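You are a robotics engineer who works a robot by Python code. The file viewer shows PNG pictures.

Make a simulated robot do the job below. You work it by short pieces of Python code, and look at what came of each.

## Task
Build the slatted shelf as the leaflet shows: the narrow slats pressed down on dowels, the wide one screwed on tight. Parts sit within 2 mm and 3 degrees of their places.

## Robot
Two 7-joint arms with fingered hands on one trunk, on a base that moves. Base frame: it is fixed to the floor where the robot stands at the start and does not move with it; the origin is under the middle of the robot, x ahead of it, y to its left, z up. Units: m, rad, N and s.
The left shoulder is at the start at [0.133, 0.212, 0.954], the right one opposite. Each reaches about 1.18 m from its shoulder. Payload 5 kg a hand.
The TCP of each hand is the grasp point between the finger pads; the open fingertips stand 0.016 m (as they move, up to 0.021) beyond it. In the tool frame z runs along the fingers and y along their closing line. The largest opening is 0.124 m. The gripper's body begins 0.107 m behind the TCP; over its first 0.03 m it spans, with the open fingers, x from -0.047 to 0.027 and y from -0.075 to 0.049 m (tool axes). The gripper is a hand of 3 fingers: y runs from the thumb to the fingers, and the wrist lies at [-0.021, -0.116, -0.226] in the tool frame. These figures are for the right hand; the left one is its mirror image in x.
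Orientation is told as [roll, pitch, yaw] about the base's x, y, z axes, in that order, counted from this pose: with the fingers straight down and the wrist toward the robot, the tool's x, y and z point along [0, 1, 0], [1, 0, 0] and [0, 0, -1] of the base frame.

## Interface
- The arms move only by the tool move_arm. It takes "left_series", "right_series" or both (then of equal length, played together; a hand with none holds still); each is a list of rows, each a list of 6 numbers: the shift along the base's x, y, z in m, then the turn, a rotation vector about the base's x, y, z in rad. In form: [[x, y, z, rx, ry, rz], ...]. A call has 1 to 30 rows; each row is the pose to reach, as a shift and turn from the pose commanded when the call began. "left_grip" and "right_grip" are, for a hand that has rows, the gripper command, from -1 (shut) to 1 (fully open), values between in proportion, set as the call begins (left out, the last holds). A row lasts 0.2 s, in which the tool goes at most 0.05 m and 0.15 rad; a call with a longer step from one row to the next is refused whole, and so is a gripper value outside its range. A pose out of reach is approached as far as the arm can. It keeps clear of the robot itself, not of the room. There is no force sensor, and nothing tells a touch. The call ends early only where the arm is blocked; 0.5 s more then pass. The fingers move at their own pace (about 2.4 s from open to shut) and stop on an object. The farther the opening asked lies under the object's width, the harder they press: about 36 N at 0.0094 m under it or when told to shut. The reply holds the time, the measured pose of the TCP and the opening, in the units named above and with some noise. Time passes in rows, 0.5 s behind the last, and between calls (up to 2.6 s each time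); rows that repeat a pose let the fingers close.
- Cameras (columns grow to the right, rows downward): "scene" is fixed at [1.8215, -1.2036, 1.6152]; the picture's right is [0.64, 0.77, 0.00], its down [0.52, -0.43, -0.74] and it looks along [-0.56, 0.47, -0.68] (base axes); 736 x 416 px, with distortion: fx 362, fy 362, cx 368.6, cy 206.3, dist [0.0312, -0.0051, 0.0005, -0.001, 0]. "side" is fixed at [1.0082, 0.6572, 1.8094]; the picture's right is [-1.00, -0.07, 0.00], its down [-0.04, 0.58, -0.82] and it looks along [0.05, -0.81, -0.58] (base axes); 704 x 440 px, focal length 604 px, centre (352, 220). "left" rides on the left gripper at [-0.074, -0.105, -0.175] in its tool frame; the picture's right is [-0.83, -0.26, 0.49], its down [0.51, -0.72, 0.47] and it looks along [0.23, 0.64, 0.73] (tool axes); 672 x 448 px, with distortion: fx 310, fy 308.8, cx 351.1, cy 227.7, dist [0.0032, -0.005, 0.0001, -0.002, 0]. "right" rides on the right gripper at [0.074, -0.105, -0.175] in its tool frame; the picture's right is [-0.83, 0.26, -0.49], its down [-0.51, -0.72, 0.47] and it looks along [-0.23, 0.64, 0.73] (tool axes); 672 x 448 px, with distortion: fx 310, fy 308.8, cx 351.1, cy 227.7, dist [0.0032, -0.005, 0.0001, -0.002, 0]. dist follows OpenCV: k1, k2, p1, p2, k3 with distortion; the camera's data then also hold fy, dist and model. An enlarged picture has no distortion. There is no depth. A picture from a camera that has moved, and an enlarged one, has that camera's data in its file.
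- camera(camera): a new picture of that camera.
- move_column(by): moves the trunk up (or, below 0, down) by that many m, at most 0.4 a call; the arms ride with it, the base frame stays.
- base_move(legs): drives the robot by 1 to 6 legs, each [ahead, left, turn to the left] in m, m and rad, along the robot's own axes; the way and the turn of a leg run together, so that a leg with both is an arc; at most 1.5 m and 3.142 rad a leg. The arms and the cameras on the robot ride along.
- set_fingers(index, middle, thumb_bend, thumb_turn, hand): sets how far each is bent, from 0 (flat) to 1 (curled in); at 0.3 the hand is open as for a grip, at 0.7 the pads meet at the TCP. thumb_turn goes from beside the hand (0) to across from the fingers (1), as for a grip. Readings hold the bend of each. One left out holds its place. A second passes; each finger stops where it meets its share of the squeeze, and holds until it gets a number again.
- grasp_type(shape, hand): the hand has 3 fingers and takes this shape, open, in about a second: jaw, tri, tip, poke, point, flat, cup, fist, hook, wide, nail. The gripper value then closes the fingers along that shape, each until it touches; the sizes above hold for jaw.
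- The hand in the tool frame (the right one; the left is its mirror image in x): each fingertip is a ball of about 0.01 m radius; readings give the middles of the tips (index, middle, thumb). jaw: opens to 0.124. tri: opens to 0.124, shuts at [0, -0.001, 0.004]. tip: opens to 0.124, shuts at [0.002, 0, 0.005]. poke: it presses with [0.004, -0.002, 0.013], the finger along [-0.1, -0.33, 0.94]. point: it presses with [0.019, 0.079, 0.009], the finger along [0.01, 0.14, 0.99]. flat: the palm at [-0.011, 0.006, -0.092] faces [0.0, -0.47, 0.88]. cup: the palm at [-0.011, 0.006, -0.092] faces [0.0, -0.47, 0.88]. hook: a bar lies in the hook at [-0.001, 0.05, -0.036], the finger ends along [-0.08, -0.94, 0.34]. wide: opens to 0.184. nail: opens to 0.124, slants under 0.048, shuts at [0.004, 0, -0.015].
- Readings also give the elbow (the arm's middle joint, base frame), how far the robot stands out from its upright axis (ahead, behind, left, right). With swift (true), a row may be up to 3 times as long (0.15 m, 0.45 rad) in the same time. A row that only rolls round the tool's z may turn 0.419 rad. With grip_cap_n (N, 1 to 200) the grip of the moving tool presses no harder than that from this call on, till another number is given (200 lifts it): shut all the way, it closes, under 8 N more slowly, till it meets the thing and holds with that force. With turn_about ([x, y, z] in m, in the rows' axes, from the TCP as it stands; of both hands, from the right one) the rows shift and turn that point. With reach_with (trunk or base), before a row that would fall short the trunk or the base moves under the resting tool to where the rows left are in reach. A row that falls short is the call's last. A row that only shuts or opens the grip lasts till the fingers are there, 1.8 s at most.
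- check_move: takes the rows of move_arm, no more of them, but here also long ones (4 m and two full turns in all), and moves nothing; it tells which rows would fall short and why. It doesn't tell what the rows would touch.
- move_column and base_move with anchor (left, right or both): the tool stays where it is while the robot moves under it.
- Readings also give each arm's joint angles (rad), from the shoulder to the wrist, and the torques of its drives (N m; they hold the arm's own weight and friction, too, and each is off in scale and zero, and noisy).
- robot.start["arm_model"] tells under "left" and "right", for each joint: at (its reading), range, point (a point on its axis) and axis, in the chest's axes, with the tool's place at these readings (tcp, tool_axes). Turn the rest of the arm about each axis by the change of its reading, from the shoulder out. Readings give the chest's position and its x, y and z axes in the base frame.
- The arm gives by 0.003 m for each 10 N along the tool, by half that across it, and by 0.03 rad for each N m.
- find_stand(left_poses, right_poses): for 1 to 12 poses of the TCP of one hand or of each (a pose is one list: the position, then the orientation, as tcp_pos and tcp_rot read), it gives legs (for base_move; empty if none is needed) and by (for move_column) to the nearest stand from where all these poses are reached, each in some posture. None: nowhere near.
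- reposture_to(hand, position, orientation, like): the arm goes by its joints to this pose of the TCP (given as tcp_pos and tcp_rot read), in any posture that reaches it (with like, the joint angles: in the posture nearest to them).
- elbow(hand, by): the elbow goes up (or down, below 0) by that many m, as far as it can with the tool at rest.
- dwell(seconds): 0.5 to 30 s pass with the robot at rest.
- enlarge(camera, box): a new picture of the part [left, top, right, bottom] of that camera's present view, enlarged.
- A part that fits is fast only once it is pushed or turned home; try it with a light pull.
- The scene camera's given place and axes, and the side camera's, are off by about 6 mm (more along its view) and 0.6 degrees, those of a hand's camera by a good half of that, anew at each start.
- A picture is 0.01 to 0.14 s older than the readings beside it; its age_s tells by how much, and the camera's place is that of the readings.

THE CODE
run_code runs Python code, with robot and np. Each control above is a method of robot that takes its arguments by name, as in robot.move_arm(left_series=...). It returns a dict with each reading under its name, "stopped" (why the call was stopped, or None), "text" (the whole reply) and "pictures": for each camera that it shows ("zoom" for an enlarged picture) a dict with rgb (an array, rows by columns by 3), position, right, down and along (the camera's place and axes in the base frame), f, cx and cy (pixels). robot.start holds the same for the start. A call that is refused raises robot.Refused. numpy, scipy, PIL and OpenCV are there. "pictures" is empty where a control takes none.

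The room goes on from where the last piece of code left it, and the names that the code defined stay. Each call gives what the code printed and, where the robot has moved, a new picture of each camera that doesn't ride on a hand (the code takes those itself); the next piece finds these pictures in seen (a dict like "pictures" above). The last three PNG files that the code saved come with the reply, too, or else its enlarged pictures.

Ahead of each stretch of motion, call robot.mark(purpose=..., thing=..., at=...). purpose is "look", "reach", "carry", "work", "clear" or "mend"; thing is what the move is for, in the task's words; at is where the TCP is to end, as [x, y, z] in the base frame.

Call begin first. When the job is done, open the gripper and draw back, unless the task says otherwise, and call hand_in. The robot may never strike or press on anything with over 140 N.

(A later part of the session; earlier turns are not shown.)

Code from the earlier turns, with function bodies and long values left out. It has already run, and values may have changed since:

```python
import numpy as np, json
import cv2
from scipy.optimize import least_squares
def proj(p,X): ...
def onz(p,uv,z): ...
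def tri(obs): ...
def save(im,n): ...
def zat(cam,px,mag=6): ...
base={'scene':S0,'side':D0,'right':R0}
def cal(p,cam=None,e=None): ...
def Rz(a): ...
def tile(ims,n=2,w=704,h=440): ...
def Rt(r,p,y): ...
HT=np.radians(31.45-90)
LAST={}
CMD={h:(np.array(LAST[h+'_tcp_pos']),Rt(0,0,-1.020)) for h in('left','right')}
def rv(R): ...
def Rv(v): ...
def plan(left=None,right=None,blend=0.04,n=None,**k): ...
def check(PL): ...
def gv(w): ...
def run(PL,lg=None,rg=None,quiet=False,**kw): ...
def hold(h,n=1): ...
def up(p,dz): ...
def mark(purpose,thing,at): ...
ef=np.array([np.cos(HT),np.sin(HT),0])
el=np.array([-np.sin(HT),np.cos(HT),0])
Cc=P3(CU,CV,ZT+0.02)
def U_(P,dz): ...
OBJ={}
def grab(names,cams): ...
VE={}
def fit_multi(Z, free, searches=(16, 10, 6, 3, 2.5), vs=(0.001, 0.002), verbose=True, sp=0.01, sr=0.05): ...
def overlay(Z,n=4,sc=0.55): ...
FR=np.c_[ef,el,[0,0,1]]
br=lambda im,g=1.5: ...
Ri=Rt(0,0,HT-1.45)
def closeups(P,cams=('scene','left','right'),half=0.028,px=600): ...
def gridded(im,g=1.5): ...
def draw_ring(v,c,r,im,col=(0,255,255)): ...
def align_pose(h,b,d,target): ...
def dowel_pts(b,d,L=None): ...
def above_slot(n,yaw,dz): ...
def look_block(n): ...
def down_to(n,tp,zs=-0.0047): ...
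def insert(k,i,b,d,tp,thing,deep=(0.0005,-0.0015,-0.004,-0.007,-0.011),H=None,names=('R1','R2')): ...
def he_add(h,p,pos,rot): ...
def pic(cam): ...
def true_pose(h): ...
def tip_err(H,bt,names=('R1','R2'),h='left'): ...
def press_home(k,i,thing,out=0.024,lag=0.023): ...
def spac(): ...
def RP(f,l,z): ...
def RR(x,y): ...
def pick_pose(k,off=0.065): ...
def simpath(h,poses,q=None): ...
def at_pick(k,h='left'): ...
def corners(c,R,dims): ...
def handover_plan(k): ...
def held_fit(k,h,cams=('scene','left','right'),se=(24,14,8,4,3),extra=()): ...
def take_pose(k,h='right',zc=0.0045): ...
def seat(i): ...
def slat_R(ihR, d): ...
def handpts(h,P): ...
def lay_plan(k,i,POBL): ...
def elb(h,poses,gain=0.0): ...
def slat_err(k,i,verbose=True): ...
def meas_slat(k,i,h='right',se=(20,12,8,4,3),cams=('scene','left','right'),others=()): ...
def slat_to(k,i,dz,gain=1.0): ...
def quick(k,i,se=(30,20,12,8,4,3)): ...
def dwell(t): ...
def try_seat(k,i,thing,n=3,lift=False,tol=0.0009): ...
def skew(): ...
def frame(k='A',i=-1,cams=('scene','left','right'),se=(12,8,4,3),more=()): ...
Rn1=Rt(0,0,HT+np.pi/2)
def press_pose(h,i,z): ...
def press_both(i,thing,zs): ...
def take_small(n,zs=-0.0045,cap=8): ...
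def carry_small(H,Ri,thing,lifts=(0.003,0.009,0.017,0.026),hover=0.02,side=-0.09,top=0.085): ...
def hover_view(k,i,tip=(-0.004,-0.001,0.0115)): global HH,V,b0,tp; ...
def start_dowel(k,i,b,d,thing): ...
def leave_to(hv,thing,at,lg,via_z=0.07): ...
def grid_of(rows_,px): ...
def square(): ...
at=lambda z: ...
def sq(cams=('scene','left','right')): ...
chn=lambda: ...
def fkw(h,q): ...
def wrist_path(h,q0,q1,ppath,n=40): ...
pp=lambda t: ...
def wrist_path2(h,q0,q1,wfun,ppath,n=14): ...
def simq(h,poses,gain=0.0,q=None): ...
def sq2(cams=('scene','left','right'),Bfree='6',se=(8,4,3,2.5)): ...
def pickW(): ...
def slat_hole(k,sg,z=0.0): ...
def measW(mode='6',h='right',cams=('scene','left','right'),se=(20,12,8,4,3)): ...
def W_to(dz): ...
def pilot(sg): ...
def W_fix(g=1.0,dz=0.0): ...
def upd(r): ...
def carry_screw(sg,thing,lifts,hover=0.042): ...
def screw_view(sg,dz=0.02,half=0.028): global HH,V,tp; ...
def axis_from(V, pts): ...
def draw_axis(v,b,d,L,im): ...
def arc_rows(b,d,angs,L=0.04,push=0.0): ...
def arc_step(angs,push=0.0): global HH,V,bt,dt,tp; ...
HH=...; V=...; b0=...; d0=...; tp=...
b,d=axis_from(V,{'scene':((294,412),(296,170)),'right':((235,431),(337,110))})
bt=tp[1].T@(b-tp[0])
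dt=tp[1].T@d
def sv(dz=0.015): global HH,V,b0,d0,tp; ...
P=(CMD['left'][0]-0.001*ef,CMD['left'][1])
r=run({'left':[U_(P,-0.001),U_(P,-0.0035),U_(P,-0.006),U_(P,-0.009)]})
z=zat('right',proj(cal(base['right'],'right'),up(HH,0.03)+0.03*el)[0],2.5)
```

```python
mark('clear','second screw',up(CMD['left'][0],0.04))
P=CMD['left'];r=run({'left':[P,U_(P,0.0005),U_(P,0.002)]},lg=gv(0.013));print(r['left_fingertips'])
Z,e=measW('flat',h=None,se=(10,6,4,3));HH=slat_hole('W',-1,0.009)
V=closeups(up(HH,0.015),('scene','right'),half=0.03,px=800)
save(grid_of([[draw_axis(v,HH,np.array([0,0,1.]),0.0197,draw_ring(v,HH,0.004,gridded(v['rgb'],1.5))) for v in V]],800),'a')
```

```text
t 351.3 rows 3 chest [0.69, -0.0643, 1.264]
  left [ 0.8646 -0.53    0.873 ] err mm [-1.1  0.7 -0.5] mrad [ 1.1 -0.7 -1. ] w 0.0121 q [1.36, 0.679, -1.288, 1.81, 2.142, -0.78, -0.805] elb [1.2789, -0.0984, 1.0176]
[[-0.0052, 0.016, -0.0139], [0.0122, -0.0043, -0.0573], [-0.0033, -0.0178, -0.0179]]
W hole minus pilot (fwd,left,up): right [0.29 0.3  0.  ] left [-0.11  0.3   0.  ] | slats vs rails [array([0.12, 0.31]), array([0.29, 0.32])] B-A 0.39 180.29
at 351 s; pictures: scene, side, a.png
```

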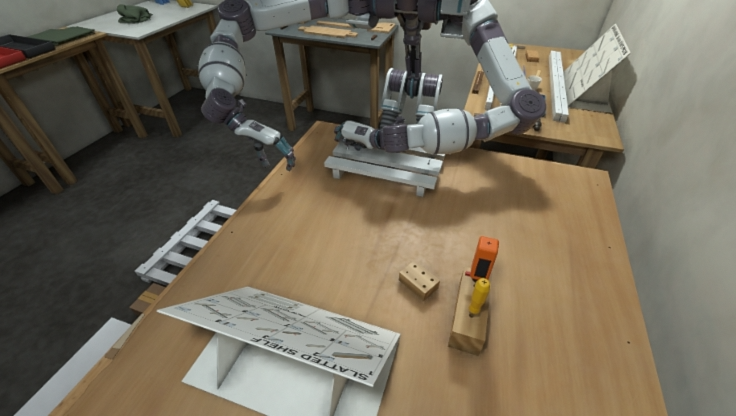

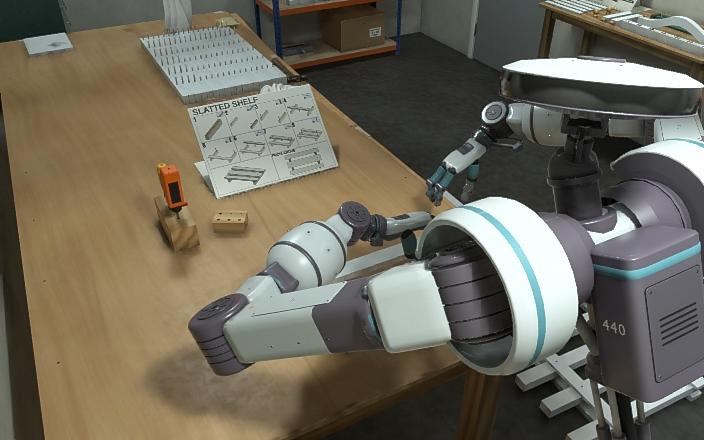

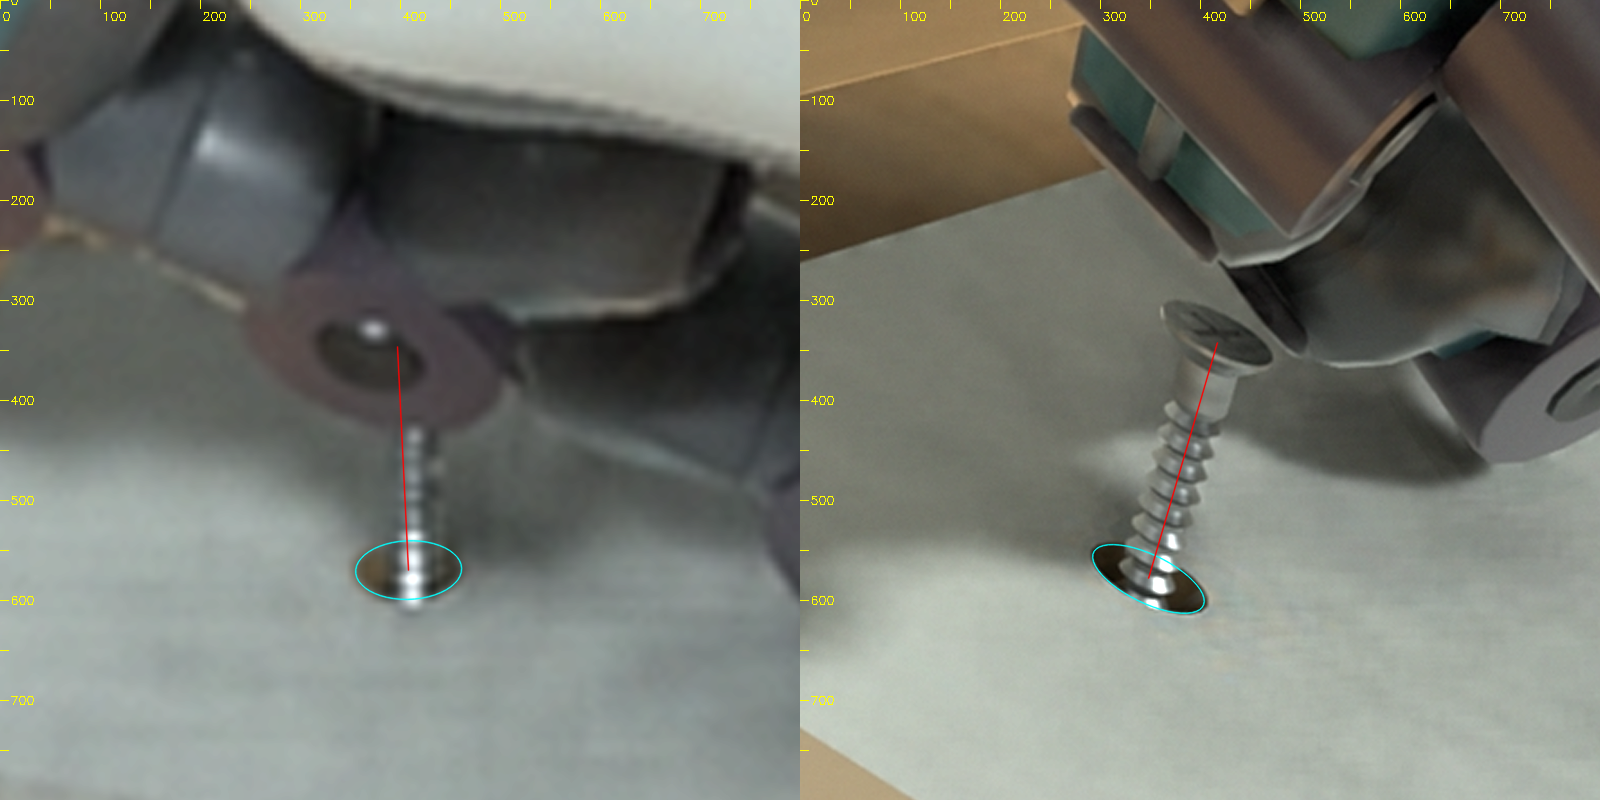

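```python
P_=np.array([1.571,-0.668,0.935]);Vd=[]
for cam in('scene','side'):
    z=zat(cam,proj(cal(base[cam],cam),P_)[0],6);q=cal(z);q['src']=cam;Vd.append(q)
im=np.hstack([cv2.resize(np.pad(q['rgb'],((0,448-q['rgb'].shape[0]),(0,0),(0,0)))[:,150:600],None,fx=2,fy=2,interpolation=cv2.INTER_CUBIC) for q in Vd]);save(gridded(im,1.2),'a')
ims=[]
for cam in('scene','side'):
    z=zat(cam,proj(cal(base[cam],cam),np.array([1.59,-0.70,0.9]))[0],3);ims.append(br(z['rgb'],1.2))
save(tile(ims),'b')
```

```text
at 351 s; pictures: a.png, b.png
```

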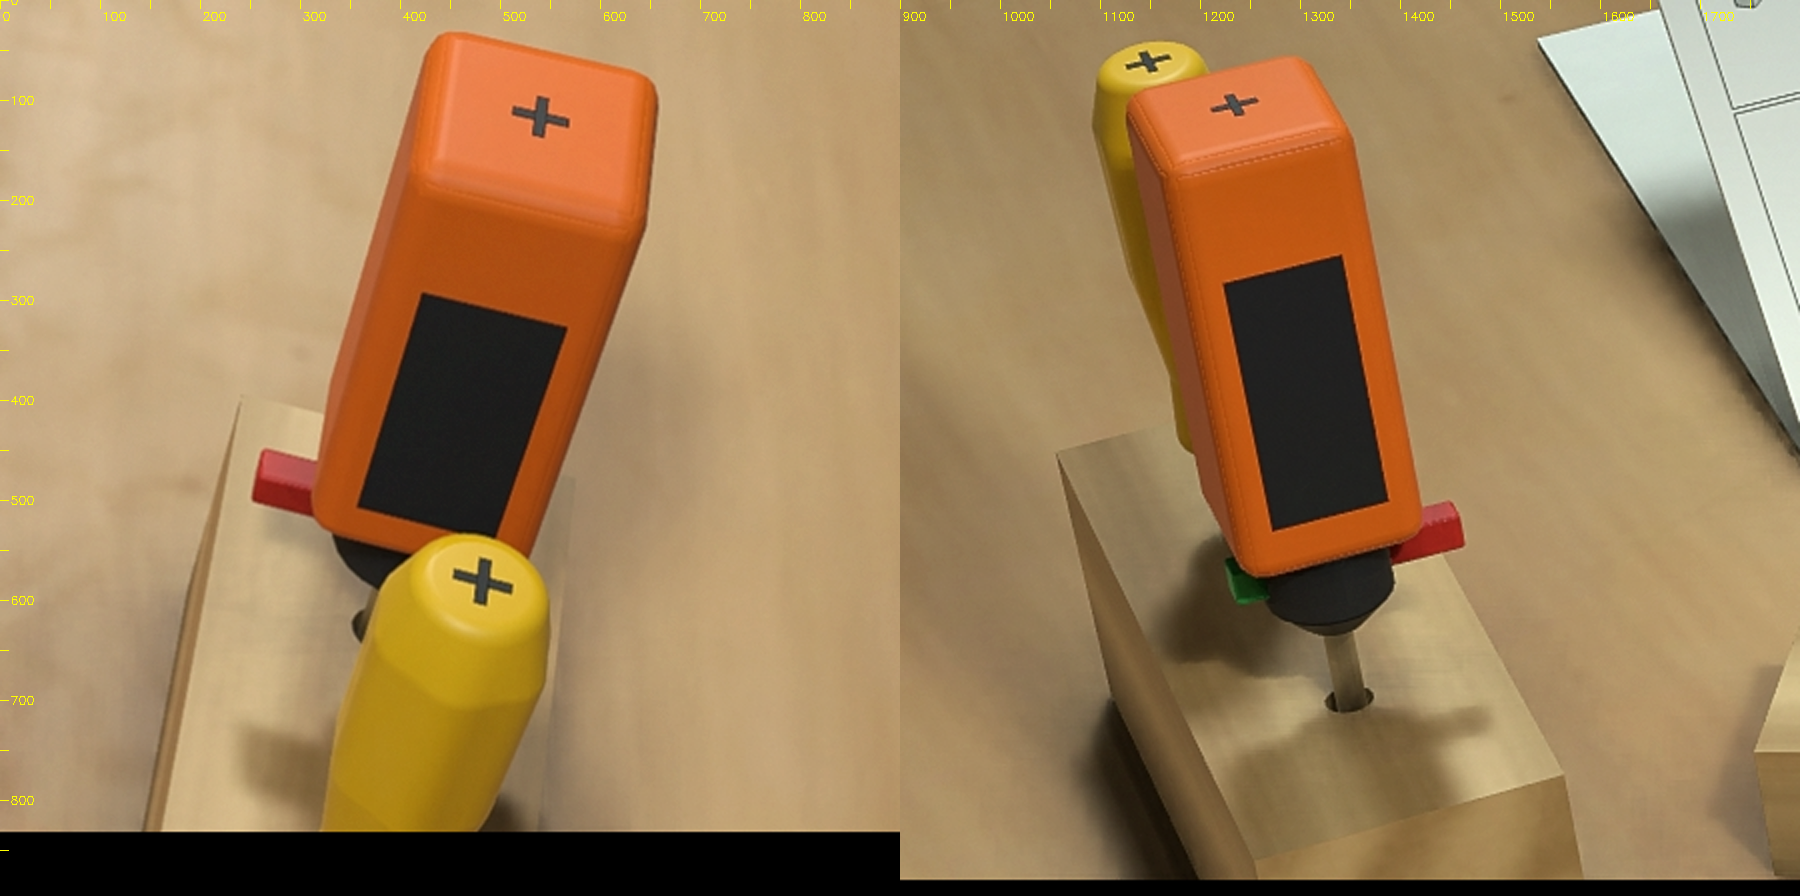

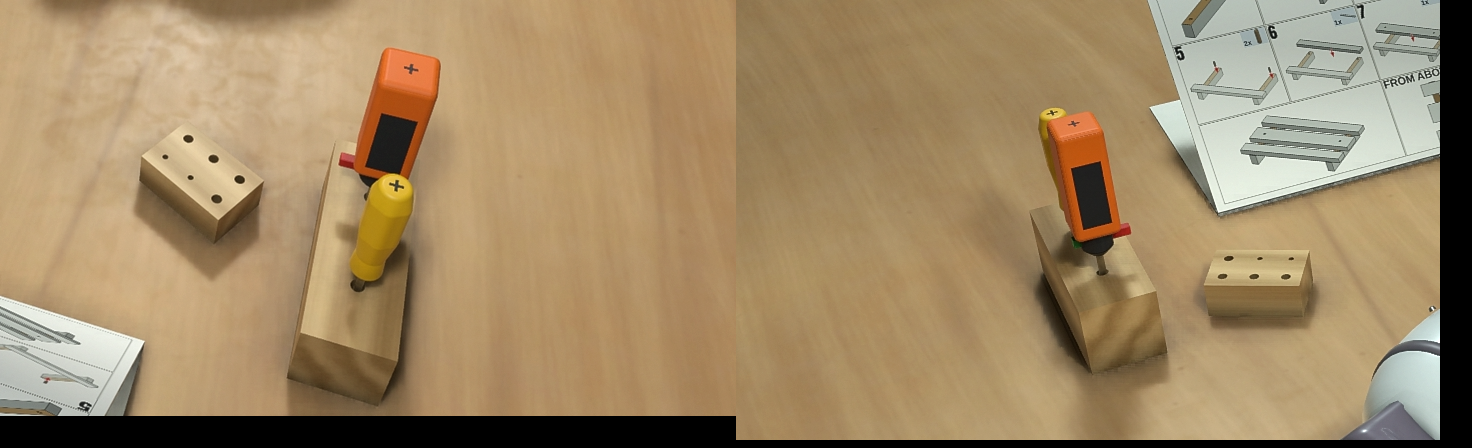

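```python
cv_=lambda p:np.array([(p[0]+0.5)/2-0.5+150,(p[1]+0.5)/2-0.5])
sc_,sd_=Vd
top,res=tri([(sc_,cv_((541,116))),(sd_,cv_((334,105)))]);print('top',top,np.round(res,4),FR.T@(top-Cc))
top2,res=tri([(sc_,cv_((482,581))),(sd_,cv_((248,62)))]);print('yellow top',top2,np.round(res,4),FR.T@(top2-Cc))
cn,res=tri([(sc_,cv_((241,395))),(sd_,cv_((664,773)))]);print('stand corner near right',cn,np.round(res,4),FR.T@(cn-Cc))
for nm,p in(('hole',(449,700)),('near left',(354,859)),('far left',(157,454))):
    X=onz(sd_,cv_(p)[None],cn[2])[0];print(nm,X,FR.T@(X-Cc))
X=onz(sc_,cv_((575,480))[None],cn[2])[0];print('near left scene',X,FR.T@(X-Cc))
# pads: fit yaw, half thickness, pad width, z range
padS=[(422,292),(567,327),(497,538),(358,506)];padD=[(324,284),(442,255),(489,500),(373,531)]
def f(x):
    yaw,t,w,z0,z1,ax,ay=x;Rr=Rv([ax,ay,0])@Rz(yaw);o=[]
    S=top+np.array([[t,-w,z1],[t,w,z1],[t,w,z0],[t,-w,z0]])@Rr.T;D=top+np.array([[-t,w,z1],[-t,-w,z1],[-t,-w,z0],[-t,w,z0]])@Rr.T
    return np.r_[(proj(sc_,S)-[cv_(p) for p in padS]).ravel(),(proj(sd_,D)-[cv_(p) for p in padD]).ravel()]
s=least_squares(f,[HT,0.02,0.012,-0.1,-0.03,0,0],x_scale=[.02,.001,.001,.001,.001,.01,.01]);print(s.x.round(4),np.abs(s.fun).max().round(2),'yaw rel',s.x[0]-HT)
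```

```text
top [ 1.5712 -0.6674  1.0217] [0.0001 0.0001] [0.4839 0.373  0.2061]
yellow top [ 1.6182 -0.7361  0.9916] [0.0001 0.0001] [0.5671 0.3773 0.176 ]
stand corner near right [ 1.5154 -0.6409  0.8655] [0. 0.] [0.4322 0.3392 0.0499]
hole [ 1.5724 -0.6665  0.8655] [0.4838 0.3745 0.0499]
near left [ 1.575  -0.6045  0.8655] [0.4323 0.4091 0.0499]
far left [ 1.6734 -0.7645  0.8655] [0.6201 0.4096 0.0499]
near left scene [ 1.5751 -0.6042  0.8655] [0.4321 0.4093 0.0499]
[-1.0089  0.0211  0.0129 -0.0938 -0.0303  0.0059 -0.0043] 0.72 yaw rel 0.012941556096936147
at 351 s; pictures: none, as the robot has not moved
```

```python
DTOP=top.copy();DYAW=s.x[0];RD=Rt(0,0,DYAW)
GD=(up(DTOP,-0.045)-RD@np.array([0.003,0,0]),RD)
P=CMD['left'];Pl=(P[0]+[0,0,0.06],Rv(0.3*rv(Ri@P[1].T))@P[1])
pre=(up(GD[0],0.075)-0.003*ef,RD)
first=[U_(P,0.004),U_(P,0.012)];CMD['left']=first[-1];PL1=plan(left=[Pl],v0=0.012,v1=0.012);CMD['left']=Pl
PL2=plan(left=[(0.6*Pl[0]+0.4*pre[0]+[0,0,0.06],Rv(0.55*rv(RD@Pl[1].T))@Pl[1]),(up(pre[0],0.025)-0.04*ef,RD),pre],blend=0.06,v0=0.012,v1=0.005);CMD['left']=P
PL1['left']=first+PL1['left'];allp=PL1['left']+PL2['left']
check({'left':allp+[GD,U_(GD,0.09)]});Q_=simq('left',allp+[GD,U_(GD,0.09)]);print(Q_[::3]);print(Q_[-2:])
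for dy in(0,-0.4,-0.8,-1.2,-1.5):
    R_=Rt(0,0,DYAW+dy);path=[U_(GD,0.09)]
    for sg in(1,-1):
        T_=(slat_hole('W',sg,0.009)+[0,0,0.18],R_);a=path[-1];path+=[(a[0]+t*(T_[0]-a[0]),Rv(t*rv(R_@a[1].T))@a[1]) for t in np.linspace(0,1,12)[1:]]
    o=simq('left',path,q=Q_[-1,:7]);print(dy,o[11],o[-1])
```

```text
28 rows: every row is in reach
left fingertips at the last pose, as now bent (base frame): [[1.573, -0.685, 1.081], [1.576, -0.658, 1.124], [1.556, -0.655, 1.084]]
[[ 1.36  0.68 -1.29  1.81  2.14 -0.78 -0.8   0.    1.02]
 [ 1.48  0.7  -1.34  1.89  2.03 -0.75 -0.64  0.    1.06]
 [ 1.6   0.73 -1.4   1.96  1.9  -0.73 -0.44  0.    1.11]
 [ 1.74  0.86 -1.44  1.98  1.75 -0.7  -0.12  0.    1.16]
 [ 1.88  0.95 -1.47  1.93  1.56 -0.79  0.24  0.    1.22]
 [ 1.96  0.97 -1.48  1.78  1.47 -0.89  0.36  0.    1.24]
 [ 2.    0.95 -1.49  1.55  1.44 -0.96  0.36  0.    1.25]
 [ 2.04  0.86 -1.51  1.24  1.39 -1.01  0.34  0.    1.26]
 [ 2.03  0.7  -1.51  0.87  1.4  -0.99  0.22  0.    1.26]
 [ 2.04  0.66 -1.5   0.8   1.42 -1.    0.18  0.    1.26]]
[[ 1.94  0.66 -1.51  0.79  1.41 -0.89  0.19  0.    1.22]
 [ 2.04  0.66 -1.5   0.8   1.42 -1.    0.18  0.    1.26]]
0 [ 2.07  1.23 -1.61  2.51  0.96 -1.39  1.35  0.    1.26] [ 2.05  0.39 -1.59  2.27  0.97 -1.74  1.84  0.    1.27]
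-0.4 [ 2.03  1.32 -1.57  2.45  1.11 -1.12  0.85  0.    1.26] [ 2.03  0.5  -1.57  2.3   0.94 -1.47  1.44  0.    1.26]
-0.8 [ 1.99  1.35 -1.52  2.36  1.41 -0.96  0.27  0.    1.25] [ 2.    0.59 -1.54  2.27  1.05 -1.21  0.98  0.    1.25]
-1.2 [ 1.92  1.31 -1.45  2.24  1.75 -0.98 -0.32  0.    1.24] [ 1.97  0.63 -1.51  2.19  1.3  -1.02  0.43  0.    1.24]
-1.5 [ 1.88  1.26 -1.4   2.15  1.94 -1.1  -0.68  0.    1.24] [ 1.96  0.62 -1.49  2.1   1.55 -0.99 -0.01  0.    1.23]
at 351 s; pictures: scene, side
```

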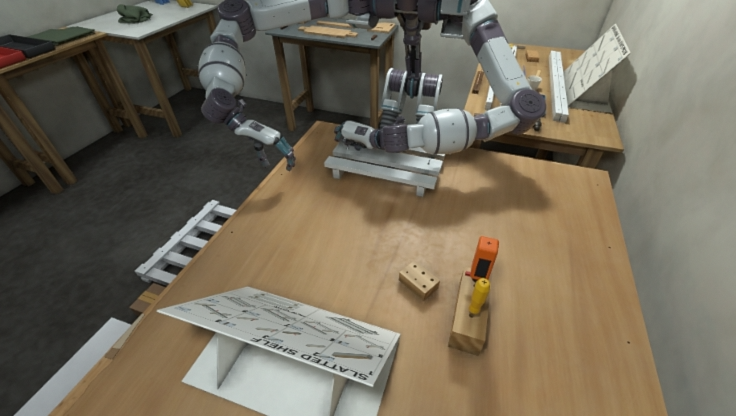

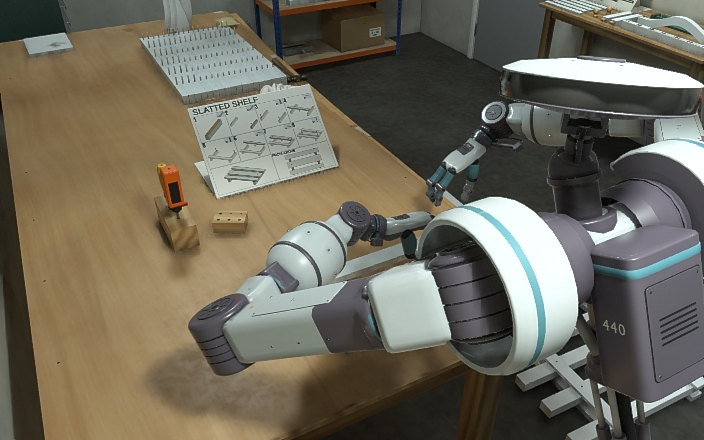

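```python
mark('clear','second screw',Pl[0]);r=run(PL1)
r=upd(robot.grasp_type(shape='jaw',hand='left'))
Z,e=measW('flat',h=None,se=(10,6,4,3))
for dy in(0.0,0.3,0.5):
    Rs_=Rz(dy)@Rn1;Hs=slat_hole('B',-1,0.009)+0.004*ef;TS=(up(Hs,0.016+0.012)-Rs_@np.array([-0.002,0,0]),Rs_)
    P=CMD['right'];pl=plan(right=[U_(TS,0.03),TS],blend=0.03);o=simq('right',pl['right']);print(dy,o[-1],'cam',(FR.T@(TS[0]+Rs_@np.array([0.074,-0.105,-0.175])-Cc)).round(3),[(Rs_.T@(slat_hole('W',sg,0.029)-TS[0])).round(3) for sg in(-1,1)])
rows_=[]
for sg in(-1,1):
    H_=slat_hole('W',sg,0.009);V=closeups(up(H_,0.012),('scene','right'),half=0.022,px=450);rows_+=[draw_axis(v,H_,np.array([0,0,1.]),0.02,draw_ring(v,H_,0.004,gridded(v['rgb'],1.3))) for v in V]
save(grid_of([rows_],450),'a')
```

```text
t 352.9 rows 6 chest [0.6899, -0.0643, 1.2641]
  left [ 0.8639 -0.5312  0.9337] err mm [-1.8 -0.5  0.2] mrad [-3.  -2.5  2.1] w 0.0121 q [1.6, 0.71, -1.421, 1.957, 1.916, -0.721, -0.485] elb [1.3059, -0.1231, 1.1011]
W hole minus pilot (fwd,left,up): right [0.24 0.31 0.  ] left [-0.13  0.31  0.  ] | slats vs rails [array([0.36, 0.38]), array([0.5 , 0.38])] B-A 0.43 180.12
0.0 [ 2.08  0.84 -1.97  1.87  1.99 -0.71 -0.82  0.    1.26] cam [ 0.019 -0.259  0.241] [array([ 0.092, -0.   ,  0.008]), array([0.093, 0.31 , 0.008])]
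0.3 [ 2.01  0.8  -1.87  1.78  2.12 -0.92 -1.17  0.    1.24] cam [ 0.053 -0.277  0.241] [array([0.088, 0.027, 0.008]), array([-0.002,  0.324,  0.008])]
0.5 [ 1.99  0.75 -1.84  1.72  2.16 -1.06 -1.36  0.    1.23] cam [ 0.079 -0.283  0.241] [array([0.08 , 0.045, 0.008]), array([-0.067,  0.318,  0.008])]
at 373 s; pictures: scene, side, a.png
```

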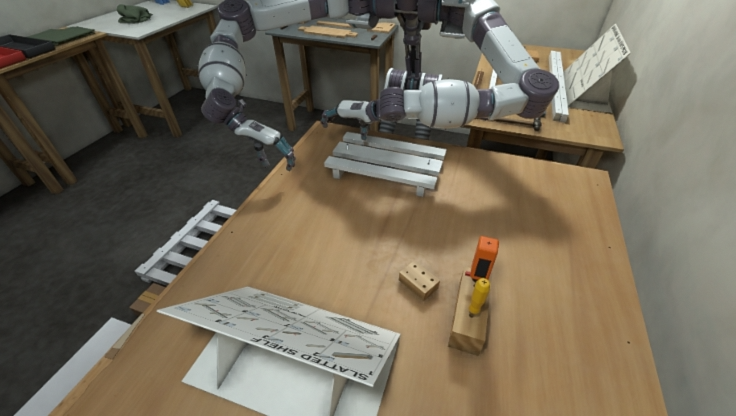

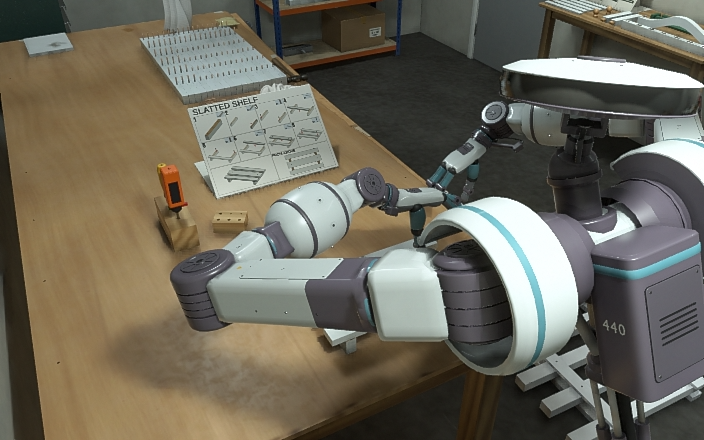

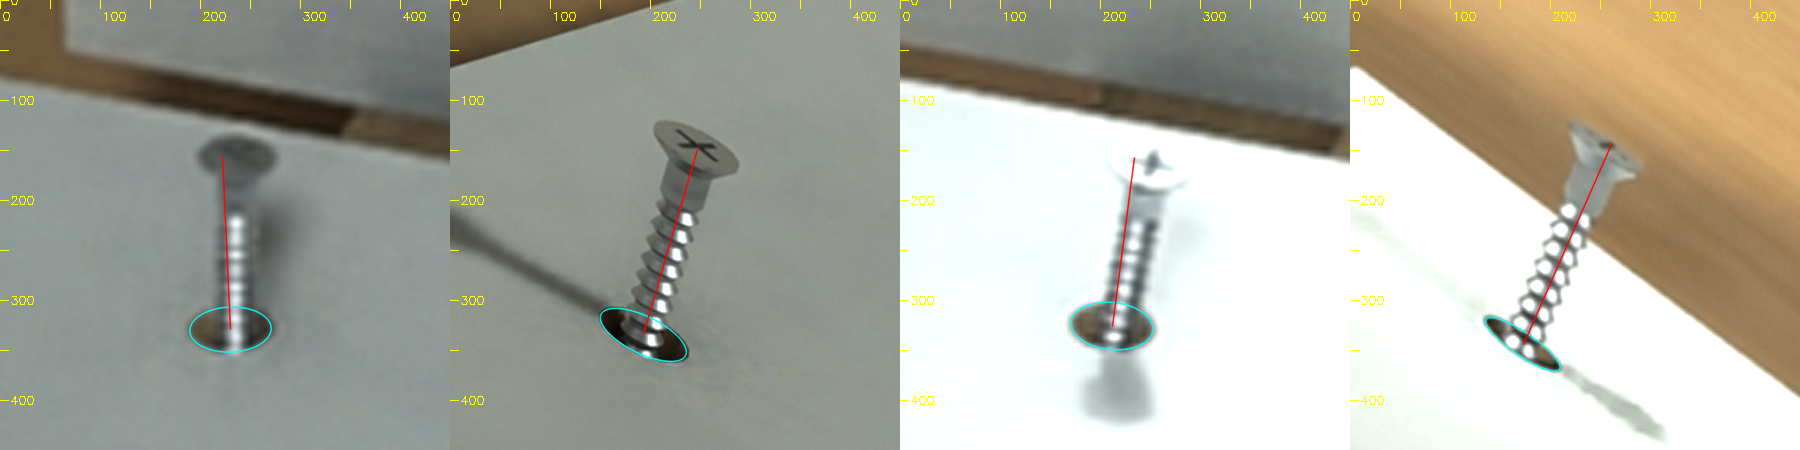

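```python
def cloud(h,P,w=0.02):
    sg=1 if h=='right' else -1;pts=[]
    for x in(0.009,-0.016):
        pts+=[[x*sg,w+0.01,0.005],[x*sg,w+0.028,-0.015],[x*sg,0.062,-0.045],[x*sg,0.06,-0.08],[x*sg,0.045,-0.11]]
    pts+=[[0,-w-0.01,0.003],[0,-w-0.03,-0.02],[0,-0.06,-0.05],[0,-0.06,-0.10]]
    for t in np.linspace(0,1,5):
        c=np.array([-0.005*sg,0.02,-0.115])*(1-t)+t*np.array([-0.021*sg,-0.116,-0.226]);pts+=[c+[0.02,0,0],c-[0.02,0,0]]
    for t in np.linspace(0,1,3): pts+=[np.array([0.074*sg,-0.105,-0.175])*(1-t)+t*np.array([0.02*sg,-0.09,-0.19])]
    return P[0]+np.array(pts,float)@P[1].T
def steady_pose(dz,dy=0.2,tilt=0.35):
    R=Rz(dy)@Rv(tilt*ef)@Rn1;Hs=slat_hole('B',-1,0.009)+0.003*ef-0.005*el
    return up(Hs,0.0105+dz)-R@np.array([0,-0.0145,0.0035]),R
for dy,tilt in((0.2,0.35),(0.25,0.25),(0.25,0.45)):
    TS=steady_pose(0,dy,tilt);print(dy,tilt,(FR.T@TS[1]).round(2)[:,2],'cam',(FR.T@(TS[0]+TS[1]@np.array([0.074,-0.105,-0.175])-Cc)).round(3),simq('right',plan(right=[U_(TS,0.04),TS])['right'])[-1])
    for yl in(-0.8,-1.2,-1.5):
        dd=[np.linalg.norm(cloud('right',TS,0.004)[:,None]-cloud('left',(slat_hole('W',-1,0.009)+[0,0,z],Rt(0,0,DYAW+yl)))[None],axis=2).min() for z in(0.12,0.15,0.18,0.22)]
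        print('   ',yl,np.round(dd,3))
    print('    thumb hub z over B',((cloud('right',TS,0.004)[:,2]-slat_hole('B',-1,0.009)[2])*1000).round()[:14])
```

```text
0.2 0.35 [-0.07  0.34 -0.94] cam [ 0.05  -0.317  0.185] [ 1.8   0.89 -1.72  1.71  2.44 -0.86 -1.46  0.    1.18]
    -0.8 [0.035 0.047 0.063 0.093]
    -1.2 [0.052 0.055 0.068 0.098]
    -1.5 [0.065 0.064 0.075 0.103]
    thumb hub z over B [ 19.  44.  82. 114. 138.  19.  44.  82. 114. 138.  11.  26.  45.  92.]
0.25 0.25 [-0.06  0.24 -0.97] cam [ 0.055 -0.305  0.199] [ 1.86  0.86 -1.76  1.72  2.35 -0.88 -1.39  0.    1.19]
    -0.8 [0.037 0.046 0.061 0.092]
    -1.2 [0.055 0.055 0.068 0.092]
    -1.5 [0.066 0.065 0.076 0.097]
    thumb hub z over B [ 16.  40.  76. 110. 135.  16.  40.  76. 110. 135.  11.  28.  51. 100.]
0.25 0.45 [-0.11  0.42 -0.9 ] cam [ 0.062 -0.332  0.17 ] [ 1.74  0.88 -1.66  1.65  2.55 -0.94 -1.6   0.    1.16]
    -0.8 [0.039 0.05  0.063 0.092]
    -1.2 [0.052 0.059 0.07  0.097]
    -1.5 [0.066 0.066 0.078 0.103]
    thumb hub z over B [ 22.  47.  87. 118. 139.  22.  47.  87. 118. 139.  11.  23.  39.  84.]
at 373 s; pictures: none, as the robot has not moved
```

```python
TS=steady_pose(0,0.2,0.3);Pl=CMD['left'];P=CMD['right']
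PL=plan(left=[(0.6*Pl[0]+0.4*pre[0]+[0,0,0.06],Rv(0.55*rv(RD@Pl[1].T))@Pl[1]),(up(pre[0],0.025)-0.04*ef,RD),pre],blend=0.06,v0=0.012,v1=0.005);n=len(PL['left'])
pr=plan(right=[(0.5*(P[0]+TS[0])+[0,0,0.04],TS[1]),U_(TS,0.03),U_(TS,-0.005)],blend=0.03,v0=0.004,v1=0.003,acc=0.004,n=n-3)['right'];PL['right']=[P]*(n-len(pr))+pr
c=check(PL);print('hands',np.round([np.linalg.norm(cloud('right',a,0.03)[:,None]-cloud('left',b_,0.05)[None],axis=2).min() for a,b_ in zip(PL['right'],PL['left'])],2))
print('left low',np.round([cloud('left',b_,0.06)[:,2].min() for b_ in PL['left']],2))
if 'every row' in c['text']:
    mark('reach','power screwdriver',GD[0]);r=run(PL,lg=gv(0.058),rg=gv(0.008),grip_cap_n=200)
    base['left']=pic('left');base['right']=pic('right');VE.clear()
    ims=[]
    for cam,mag in(('scene',4),('left',1.6),('side',4)):
        z=zat(cam,proj(cal(base[cam],cam),up(DTOP,-0.02))[0],mag);ims.append(br(z['rgb'],1.2))
    ims.append(br(base['right']['rgb'],1.3));save(tile(ims),'a')
```

```text
20 rows: every row is in reach
left fingertips at the last pose, as now bent (base frame): [[1.598, -0.73, 1.048], [1.618, -0.718, 1.047], [1.527, -0.605, 1.05]]
right fingertips at the last pose, as now bent (base frame): [[0.951, -0.564, 0.876], [0.968, -0.581, 0.877], [0.887, -0.636, 0.848]]
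hands [0.17 0.16 0.16 0.17 0.19 0.21 0.24 0.26 0.29 0.32 0.36 0.39 0.42 0.44 0.47 0.49 0.52 0.55 0.55 0.56]
left low [0.91 0.93 0.94 0.96 0.98 0.99 1.01 1.03 1.03 1.04 1.05 1.05 1.05 1.06 1.06 1.07 1.07 1.06 1.05 1.05]
t 380.2 rows 20 chest [0.6893, -0.0635, 1.2662]
  left [ 1.564  -0.6653  1.0526] err mm [-3.1  1.1  0.9] mrad [1.5 3.3 6. ] w 0.0574 q [2.012, 0.67, -1.497, 0.824, 1.4, -0.988, 0.202] elb [1.3178, -0.1634, 1.2581]
  right [ 0.9218 -0.6064  0.8724] err mm [-1.1 -2.7  5.7] mrad [-4.1  1.6 -3.5] w 0.007 q [1.826, 0.88, -1.738, 1.723, 2.379, -0.85, -1.407] elb [0.3946, -0.6465, 1.1895]
at 380 s; pictures: scene, side, a.png
```

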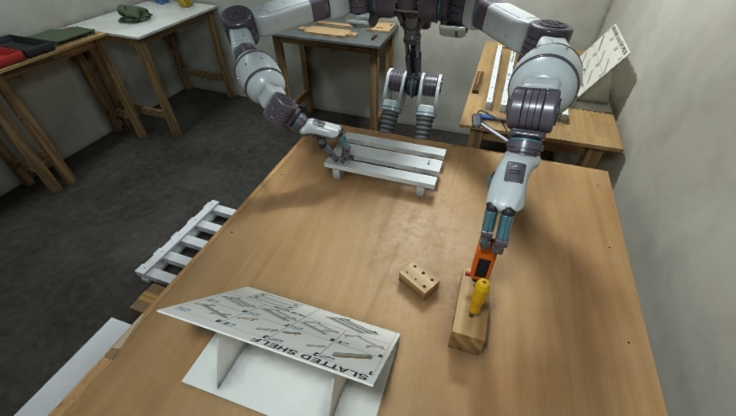

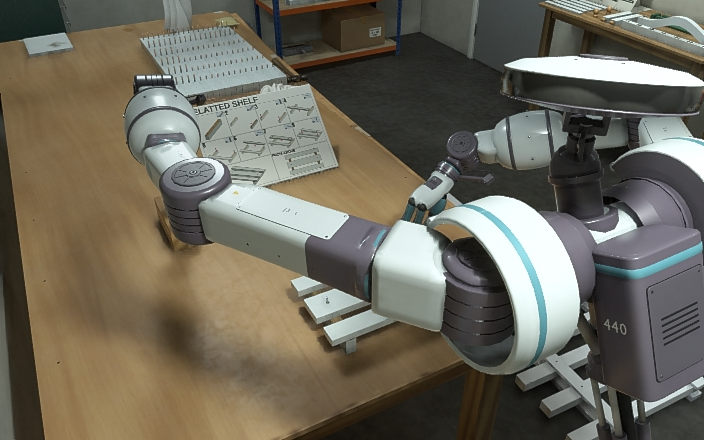

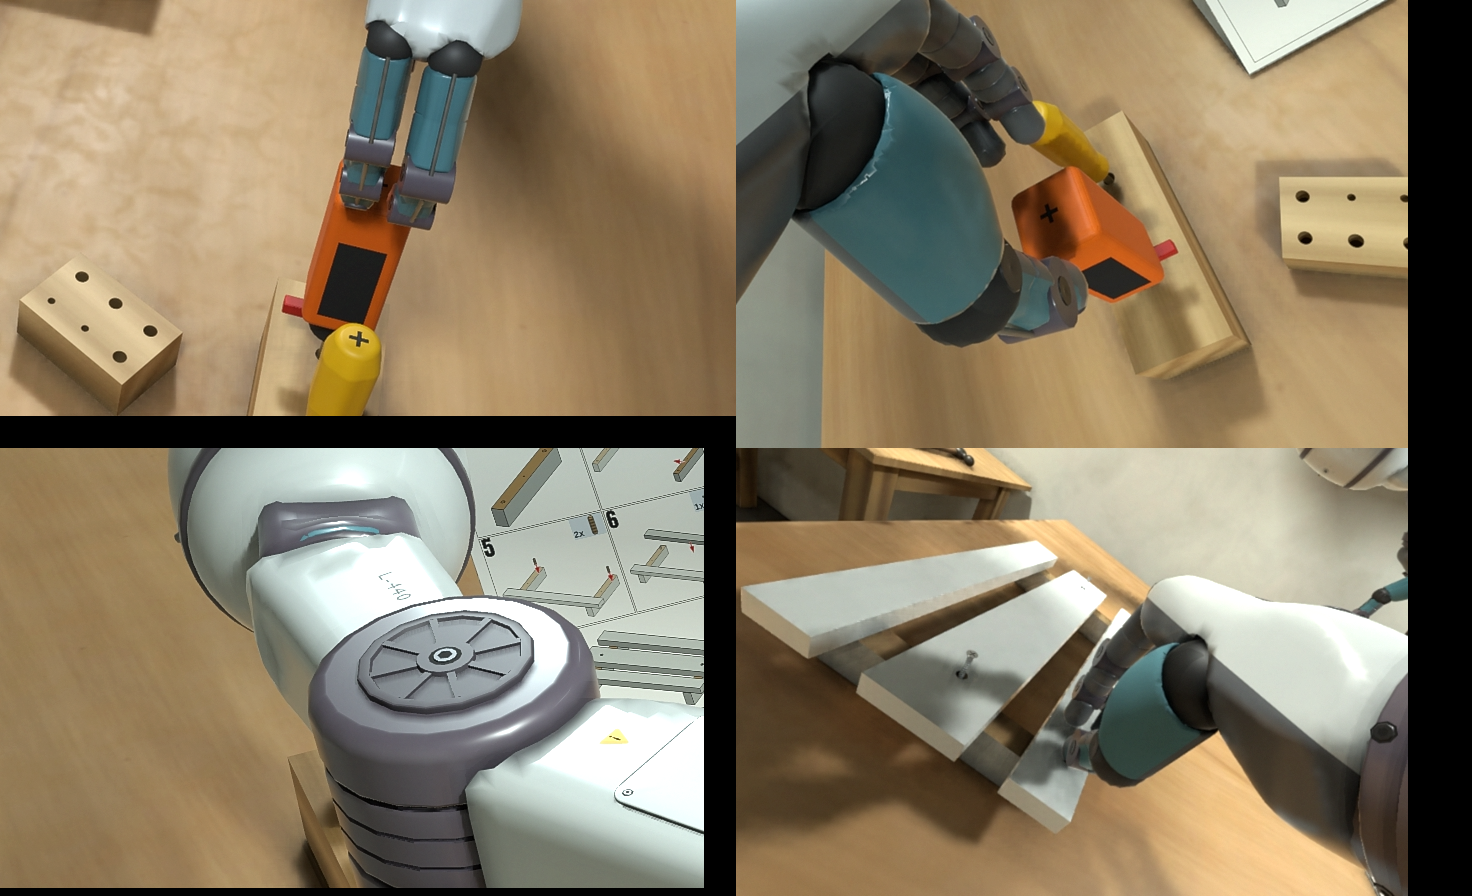

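```python
OBJ['stand']=dict(c=Cc+FR@np.array([0.5262,0.3743,0.0499-0.035]),R=Rz(HT+0.002),dims=np.array([0.188,0.070,0.070]))
Z=grab(['stand'],['scene','left']);fit_multi(Z,{'stand':'flat'},searches=(10,6,4,3));tp=true_pose('left')
print('tcp vs cmd',(FR.T@(tp[0]-CMD['left'][0])*1000).round(1),'top in tool',(tp[1].T@(DTOP-tp[0])*1000).round(1),'yellow',(tp[1].T@(top2-tp[0])*1000).round(1),LAST['left_fingertips'])
v=closeups(DTOP,('left',),half=0.04,px=600)[0];im=draw_ring(v,DTOP,0.002,gridded(v['rgb'],1.3));save(im,'a');save(overlay(Z),'b')
```

```text
stand moved [ 0.9 -0.8  0.   0.   0.   0.3] sd [ 0.04  0.06 10.   50.   50.    0.54]
 view left [ 1.1 -1.5  1.8  0.6  0.5  0.3]
  [('sc', 'stand', 85, 86), ('sc', 'stand', 152, 154), ('le', 'stand', 146, 160), ('le', 'stand', 84, 105)]
tcp vs cmd [-0.1 -2.1 -0.2] top in tool [ 5.   3.3 29.8] yellow [ 7.6 86.6 59.6] [[-0.0085, 0.0385, 0.0043], [0.0159, 0.0389, 0.0051], [-0.0003, -0.0399, 0.0029]]
at 380 s; pictures: a.png, b.png
```

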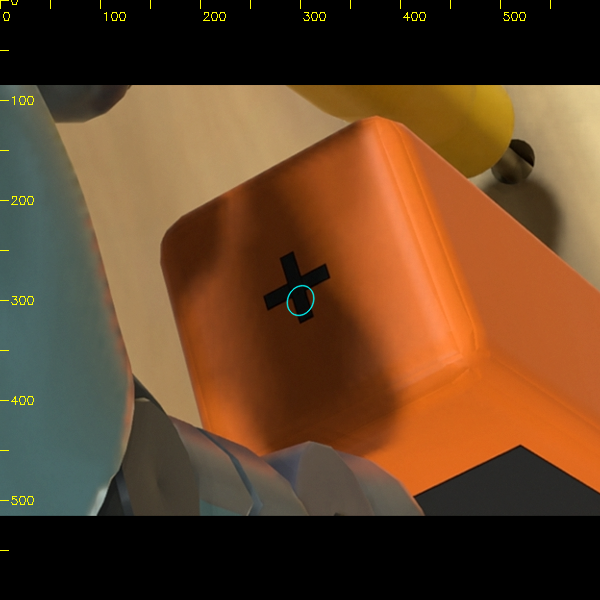

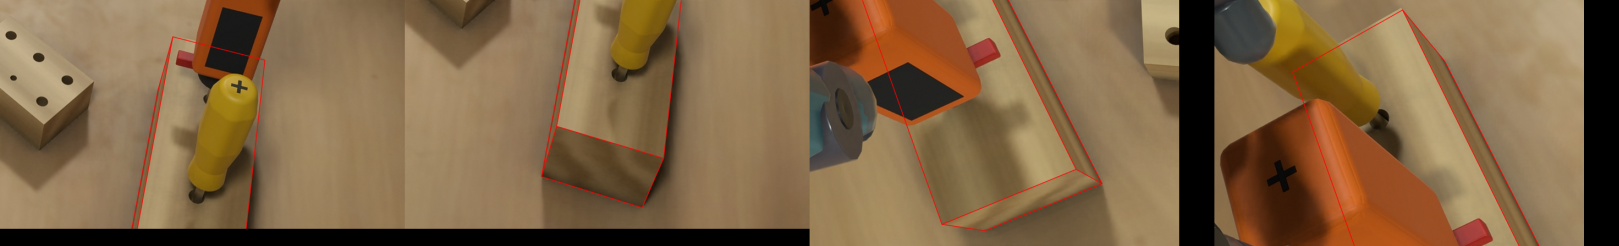

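```python
P=CMD['left'];G=(P[0]+P[1]@np.array([0.001,0.0025,0.0745]),P[1])
r=run(plan(left=[(up(G[0],0.02)-0.001*ef,G[1]),G],blend=0.01,v0=0.012,v1=0.004,acc=0.007))
Z=grab(['stand'],['scene','left']);fit_multi(Z,{},searches=(10,6,4,3));tp=true_pose('left')
print('tcp vs cmd',(FR.T@(tp[0]-CMD['left'][0])*1000).round(1),'top in tool',(tp[1].T@(DTOP-tp[0])*1000).round(1),'yellow',(tp[1].T@(top2-tp[0])*1000).round(1),LAST['left_fingertips'])
ims=[]
for cam,mag in(('scene',5),('left',2)):
    z=zat(cam,proj(cal(base[cam],cam),up(DTOP,-0.05))[0],mag);ims.append(br(z['rgb'],1.3))
save(tile(ims),'a')
```

```text
t 382.4 rows 5 chest [0.6889, -0.0631, 1.2624]
  left [ 1.5704 -0.6681  0.9758] err mm [ 1.1 -0.1 -1.4] mrad [ 4.1 -0.9  3.9] w 0.0574 q [1.939, 0.654, -1.517, 0.791, 1.405, -0.89, 0.192] elb [1.3094, -0.1692, 1.2216]
 view left [ 0.5 -0.9  0.7 -0.8  1.7  0.3]
  [('sc', 'stand', 84, 90), ('sc', 'stand', 153, 155), ('le', 'stand', 84, 98), ('le', 'stand', 120, 122)]
tcp vs cmd [-0.6 -0.1 -2.4] top in tool [  2.1   1.1 -46.9] yellow [  4.8  84.3 -16.9] [[-0.0085, 0.0385, 0.0043], [0.0159, 0.0389, 0.0051], [-0.0003, -0.0399, 0.0029]]
at 382 s; pictures: scene, side, a.png
```

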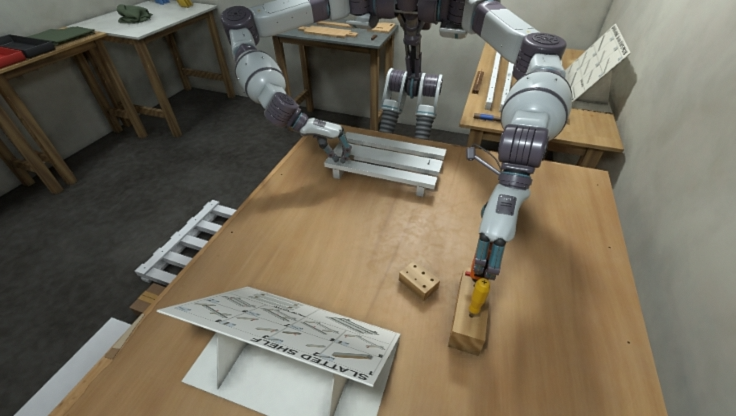

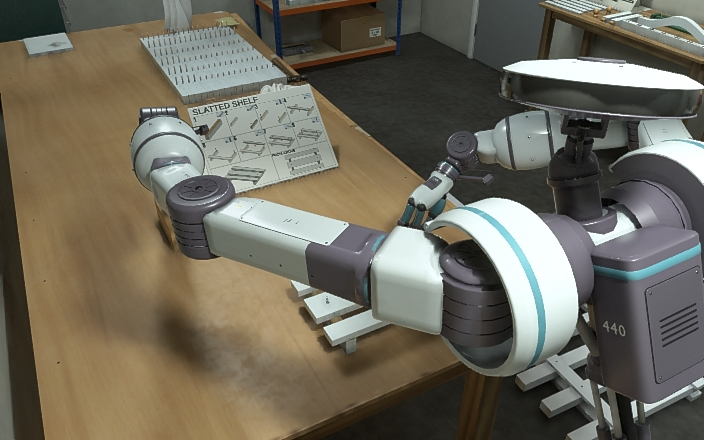

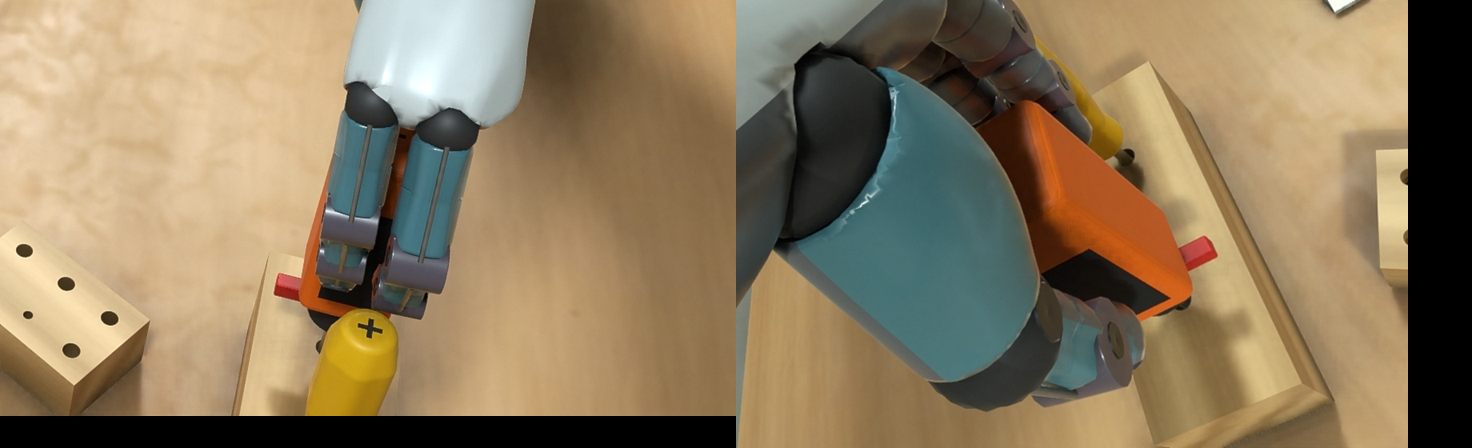

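```python
r=run(hold('left'),lg=-1);print(r['left_fingertips'],r['left_joint torques'])
Z=grab(['stand'],['scene','left']);fit_multi(Z,{},searches=(10,6,4,3),verbose=False);tp=true_pose('left');GRIP=dict(cmd=CMD['left'],tp=tp)
print('top in tool',(tp[1].T@(DTOP-tp[0])*1000).round(1))
P=CMD['left'];mark('carry','power screwdriver',up(slat_hole('W',1,0.009),0.17))
r=run({'left':[U_(P,s_) for s_ in(0.004,0.012,0.024,0.038,0.052,0.066,0.078,0.085)]});print(r['left_fingertips'],r['left_joint torques'])
Z=grab(['stand'],['scene','left']);fit_multi(Z,{'stand':'flat'},searches=(10,6,4,3));tp=true_pose('left')
HD=np.r_[1.5724,-0.6665,0.8655]
V=closeups(up(HD,0.04),('scene','left','right','side'),half=0.06,px=450);save(grid_of([[gridded(v['rgb'],1.3) for v in V]],450),'a')
```

```text
t 384.1 rows 1 chest [0.6889, -0.0628, 1.2624]
  left [ 1.5706 -0.6677  0.9758] err mm [ 1.3  0.3 -1.4] mrad [ 4.1 -0.9  3.9] w 0.0337 q [1.939, 0.656, -1.517, 0.791, 1.405, -0.89, 0.192] elb [1.3094, -0.1692, 1.2216]
[[-0.0086, 0.0267, 0.005], [0.0158, 0.0272, 0.0051], [0.001, -0.029, 0.0027]] [55.44, 1.16, 12.85, 0.65, 0.29, 1.32, 0.35]
top in tool [  1.7   0.6 -47.4]
t 386.0 rows 8 chest [0.6892, -0.0629, 1.2623]
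  left [ 1.568  -0.669   1.0639] err mm [-1.3 -1.   1.7] mrad [ 4.1 -0.9  5.9] w 0.0333 q [2.037, 0.656, -1.499, 0.794, 1.412, -0.998, 0.18] elb [1.3135, -0.1699, 1.261]
[[-0.0078, 0.0269, 0.0051], [0.0158, 0.0272, 0.0051], [0.001, -0.029, 0.0027]] [57.79, -1.1, 13.41, 1.25, 0.35, 1.59, 0.42]
stand moved [ 0. -0.  0.  0. -0.  0.] sd [ 0.04  0.05 10.   50.   50.    0.49]
 view left [-0.1 -1.2  1.7  0.4  1.6  0.1]
  [('sc', 'stand', 101, 102), ('sc', 'stand', 154, 156), ('le', 'stand', 158, 173), ('le', 'stand', 95, 105)]
at 386 s; pictures: scene, side, a.png
```

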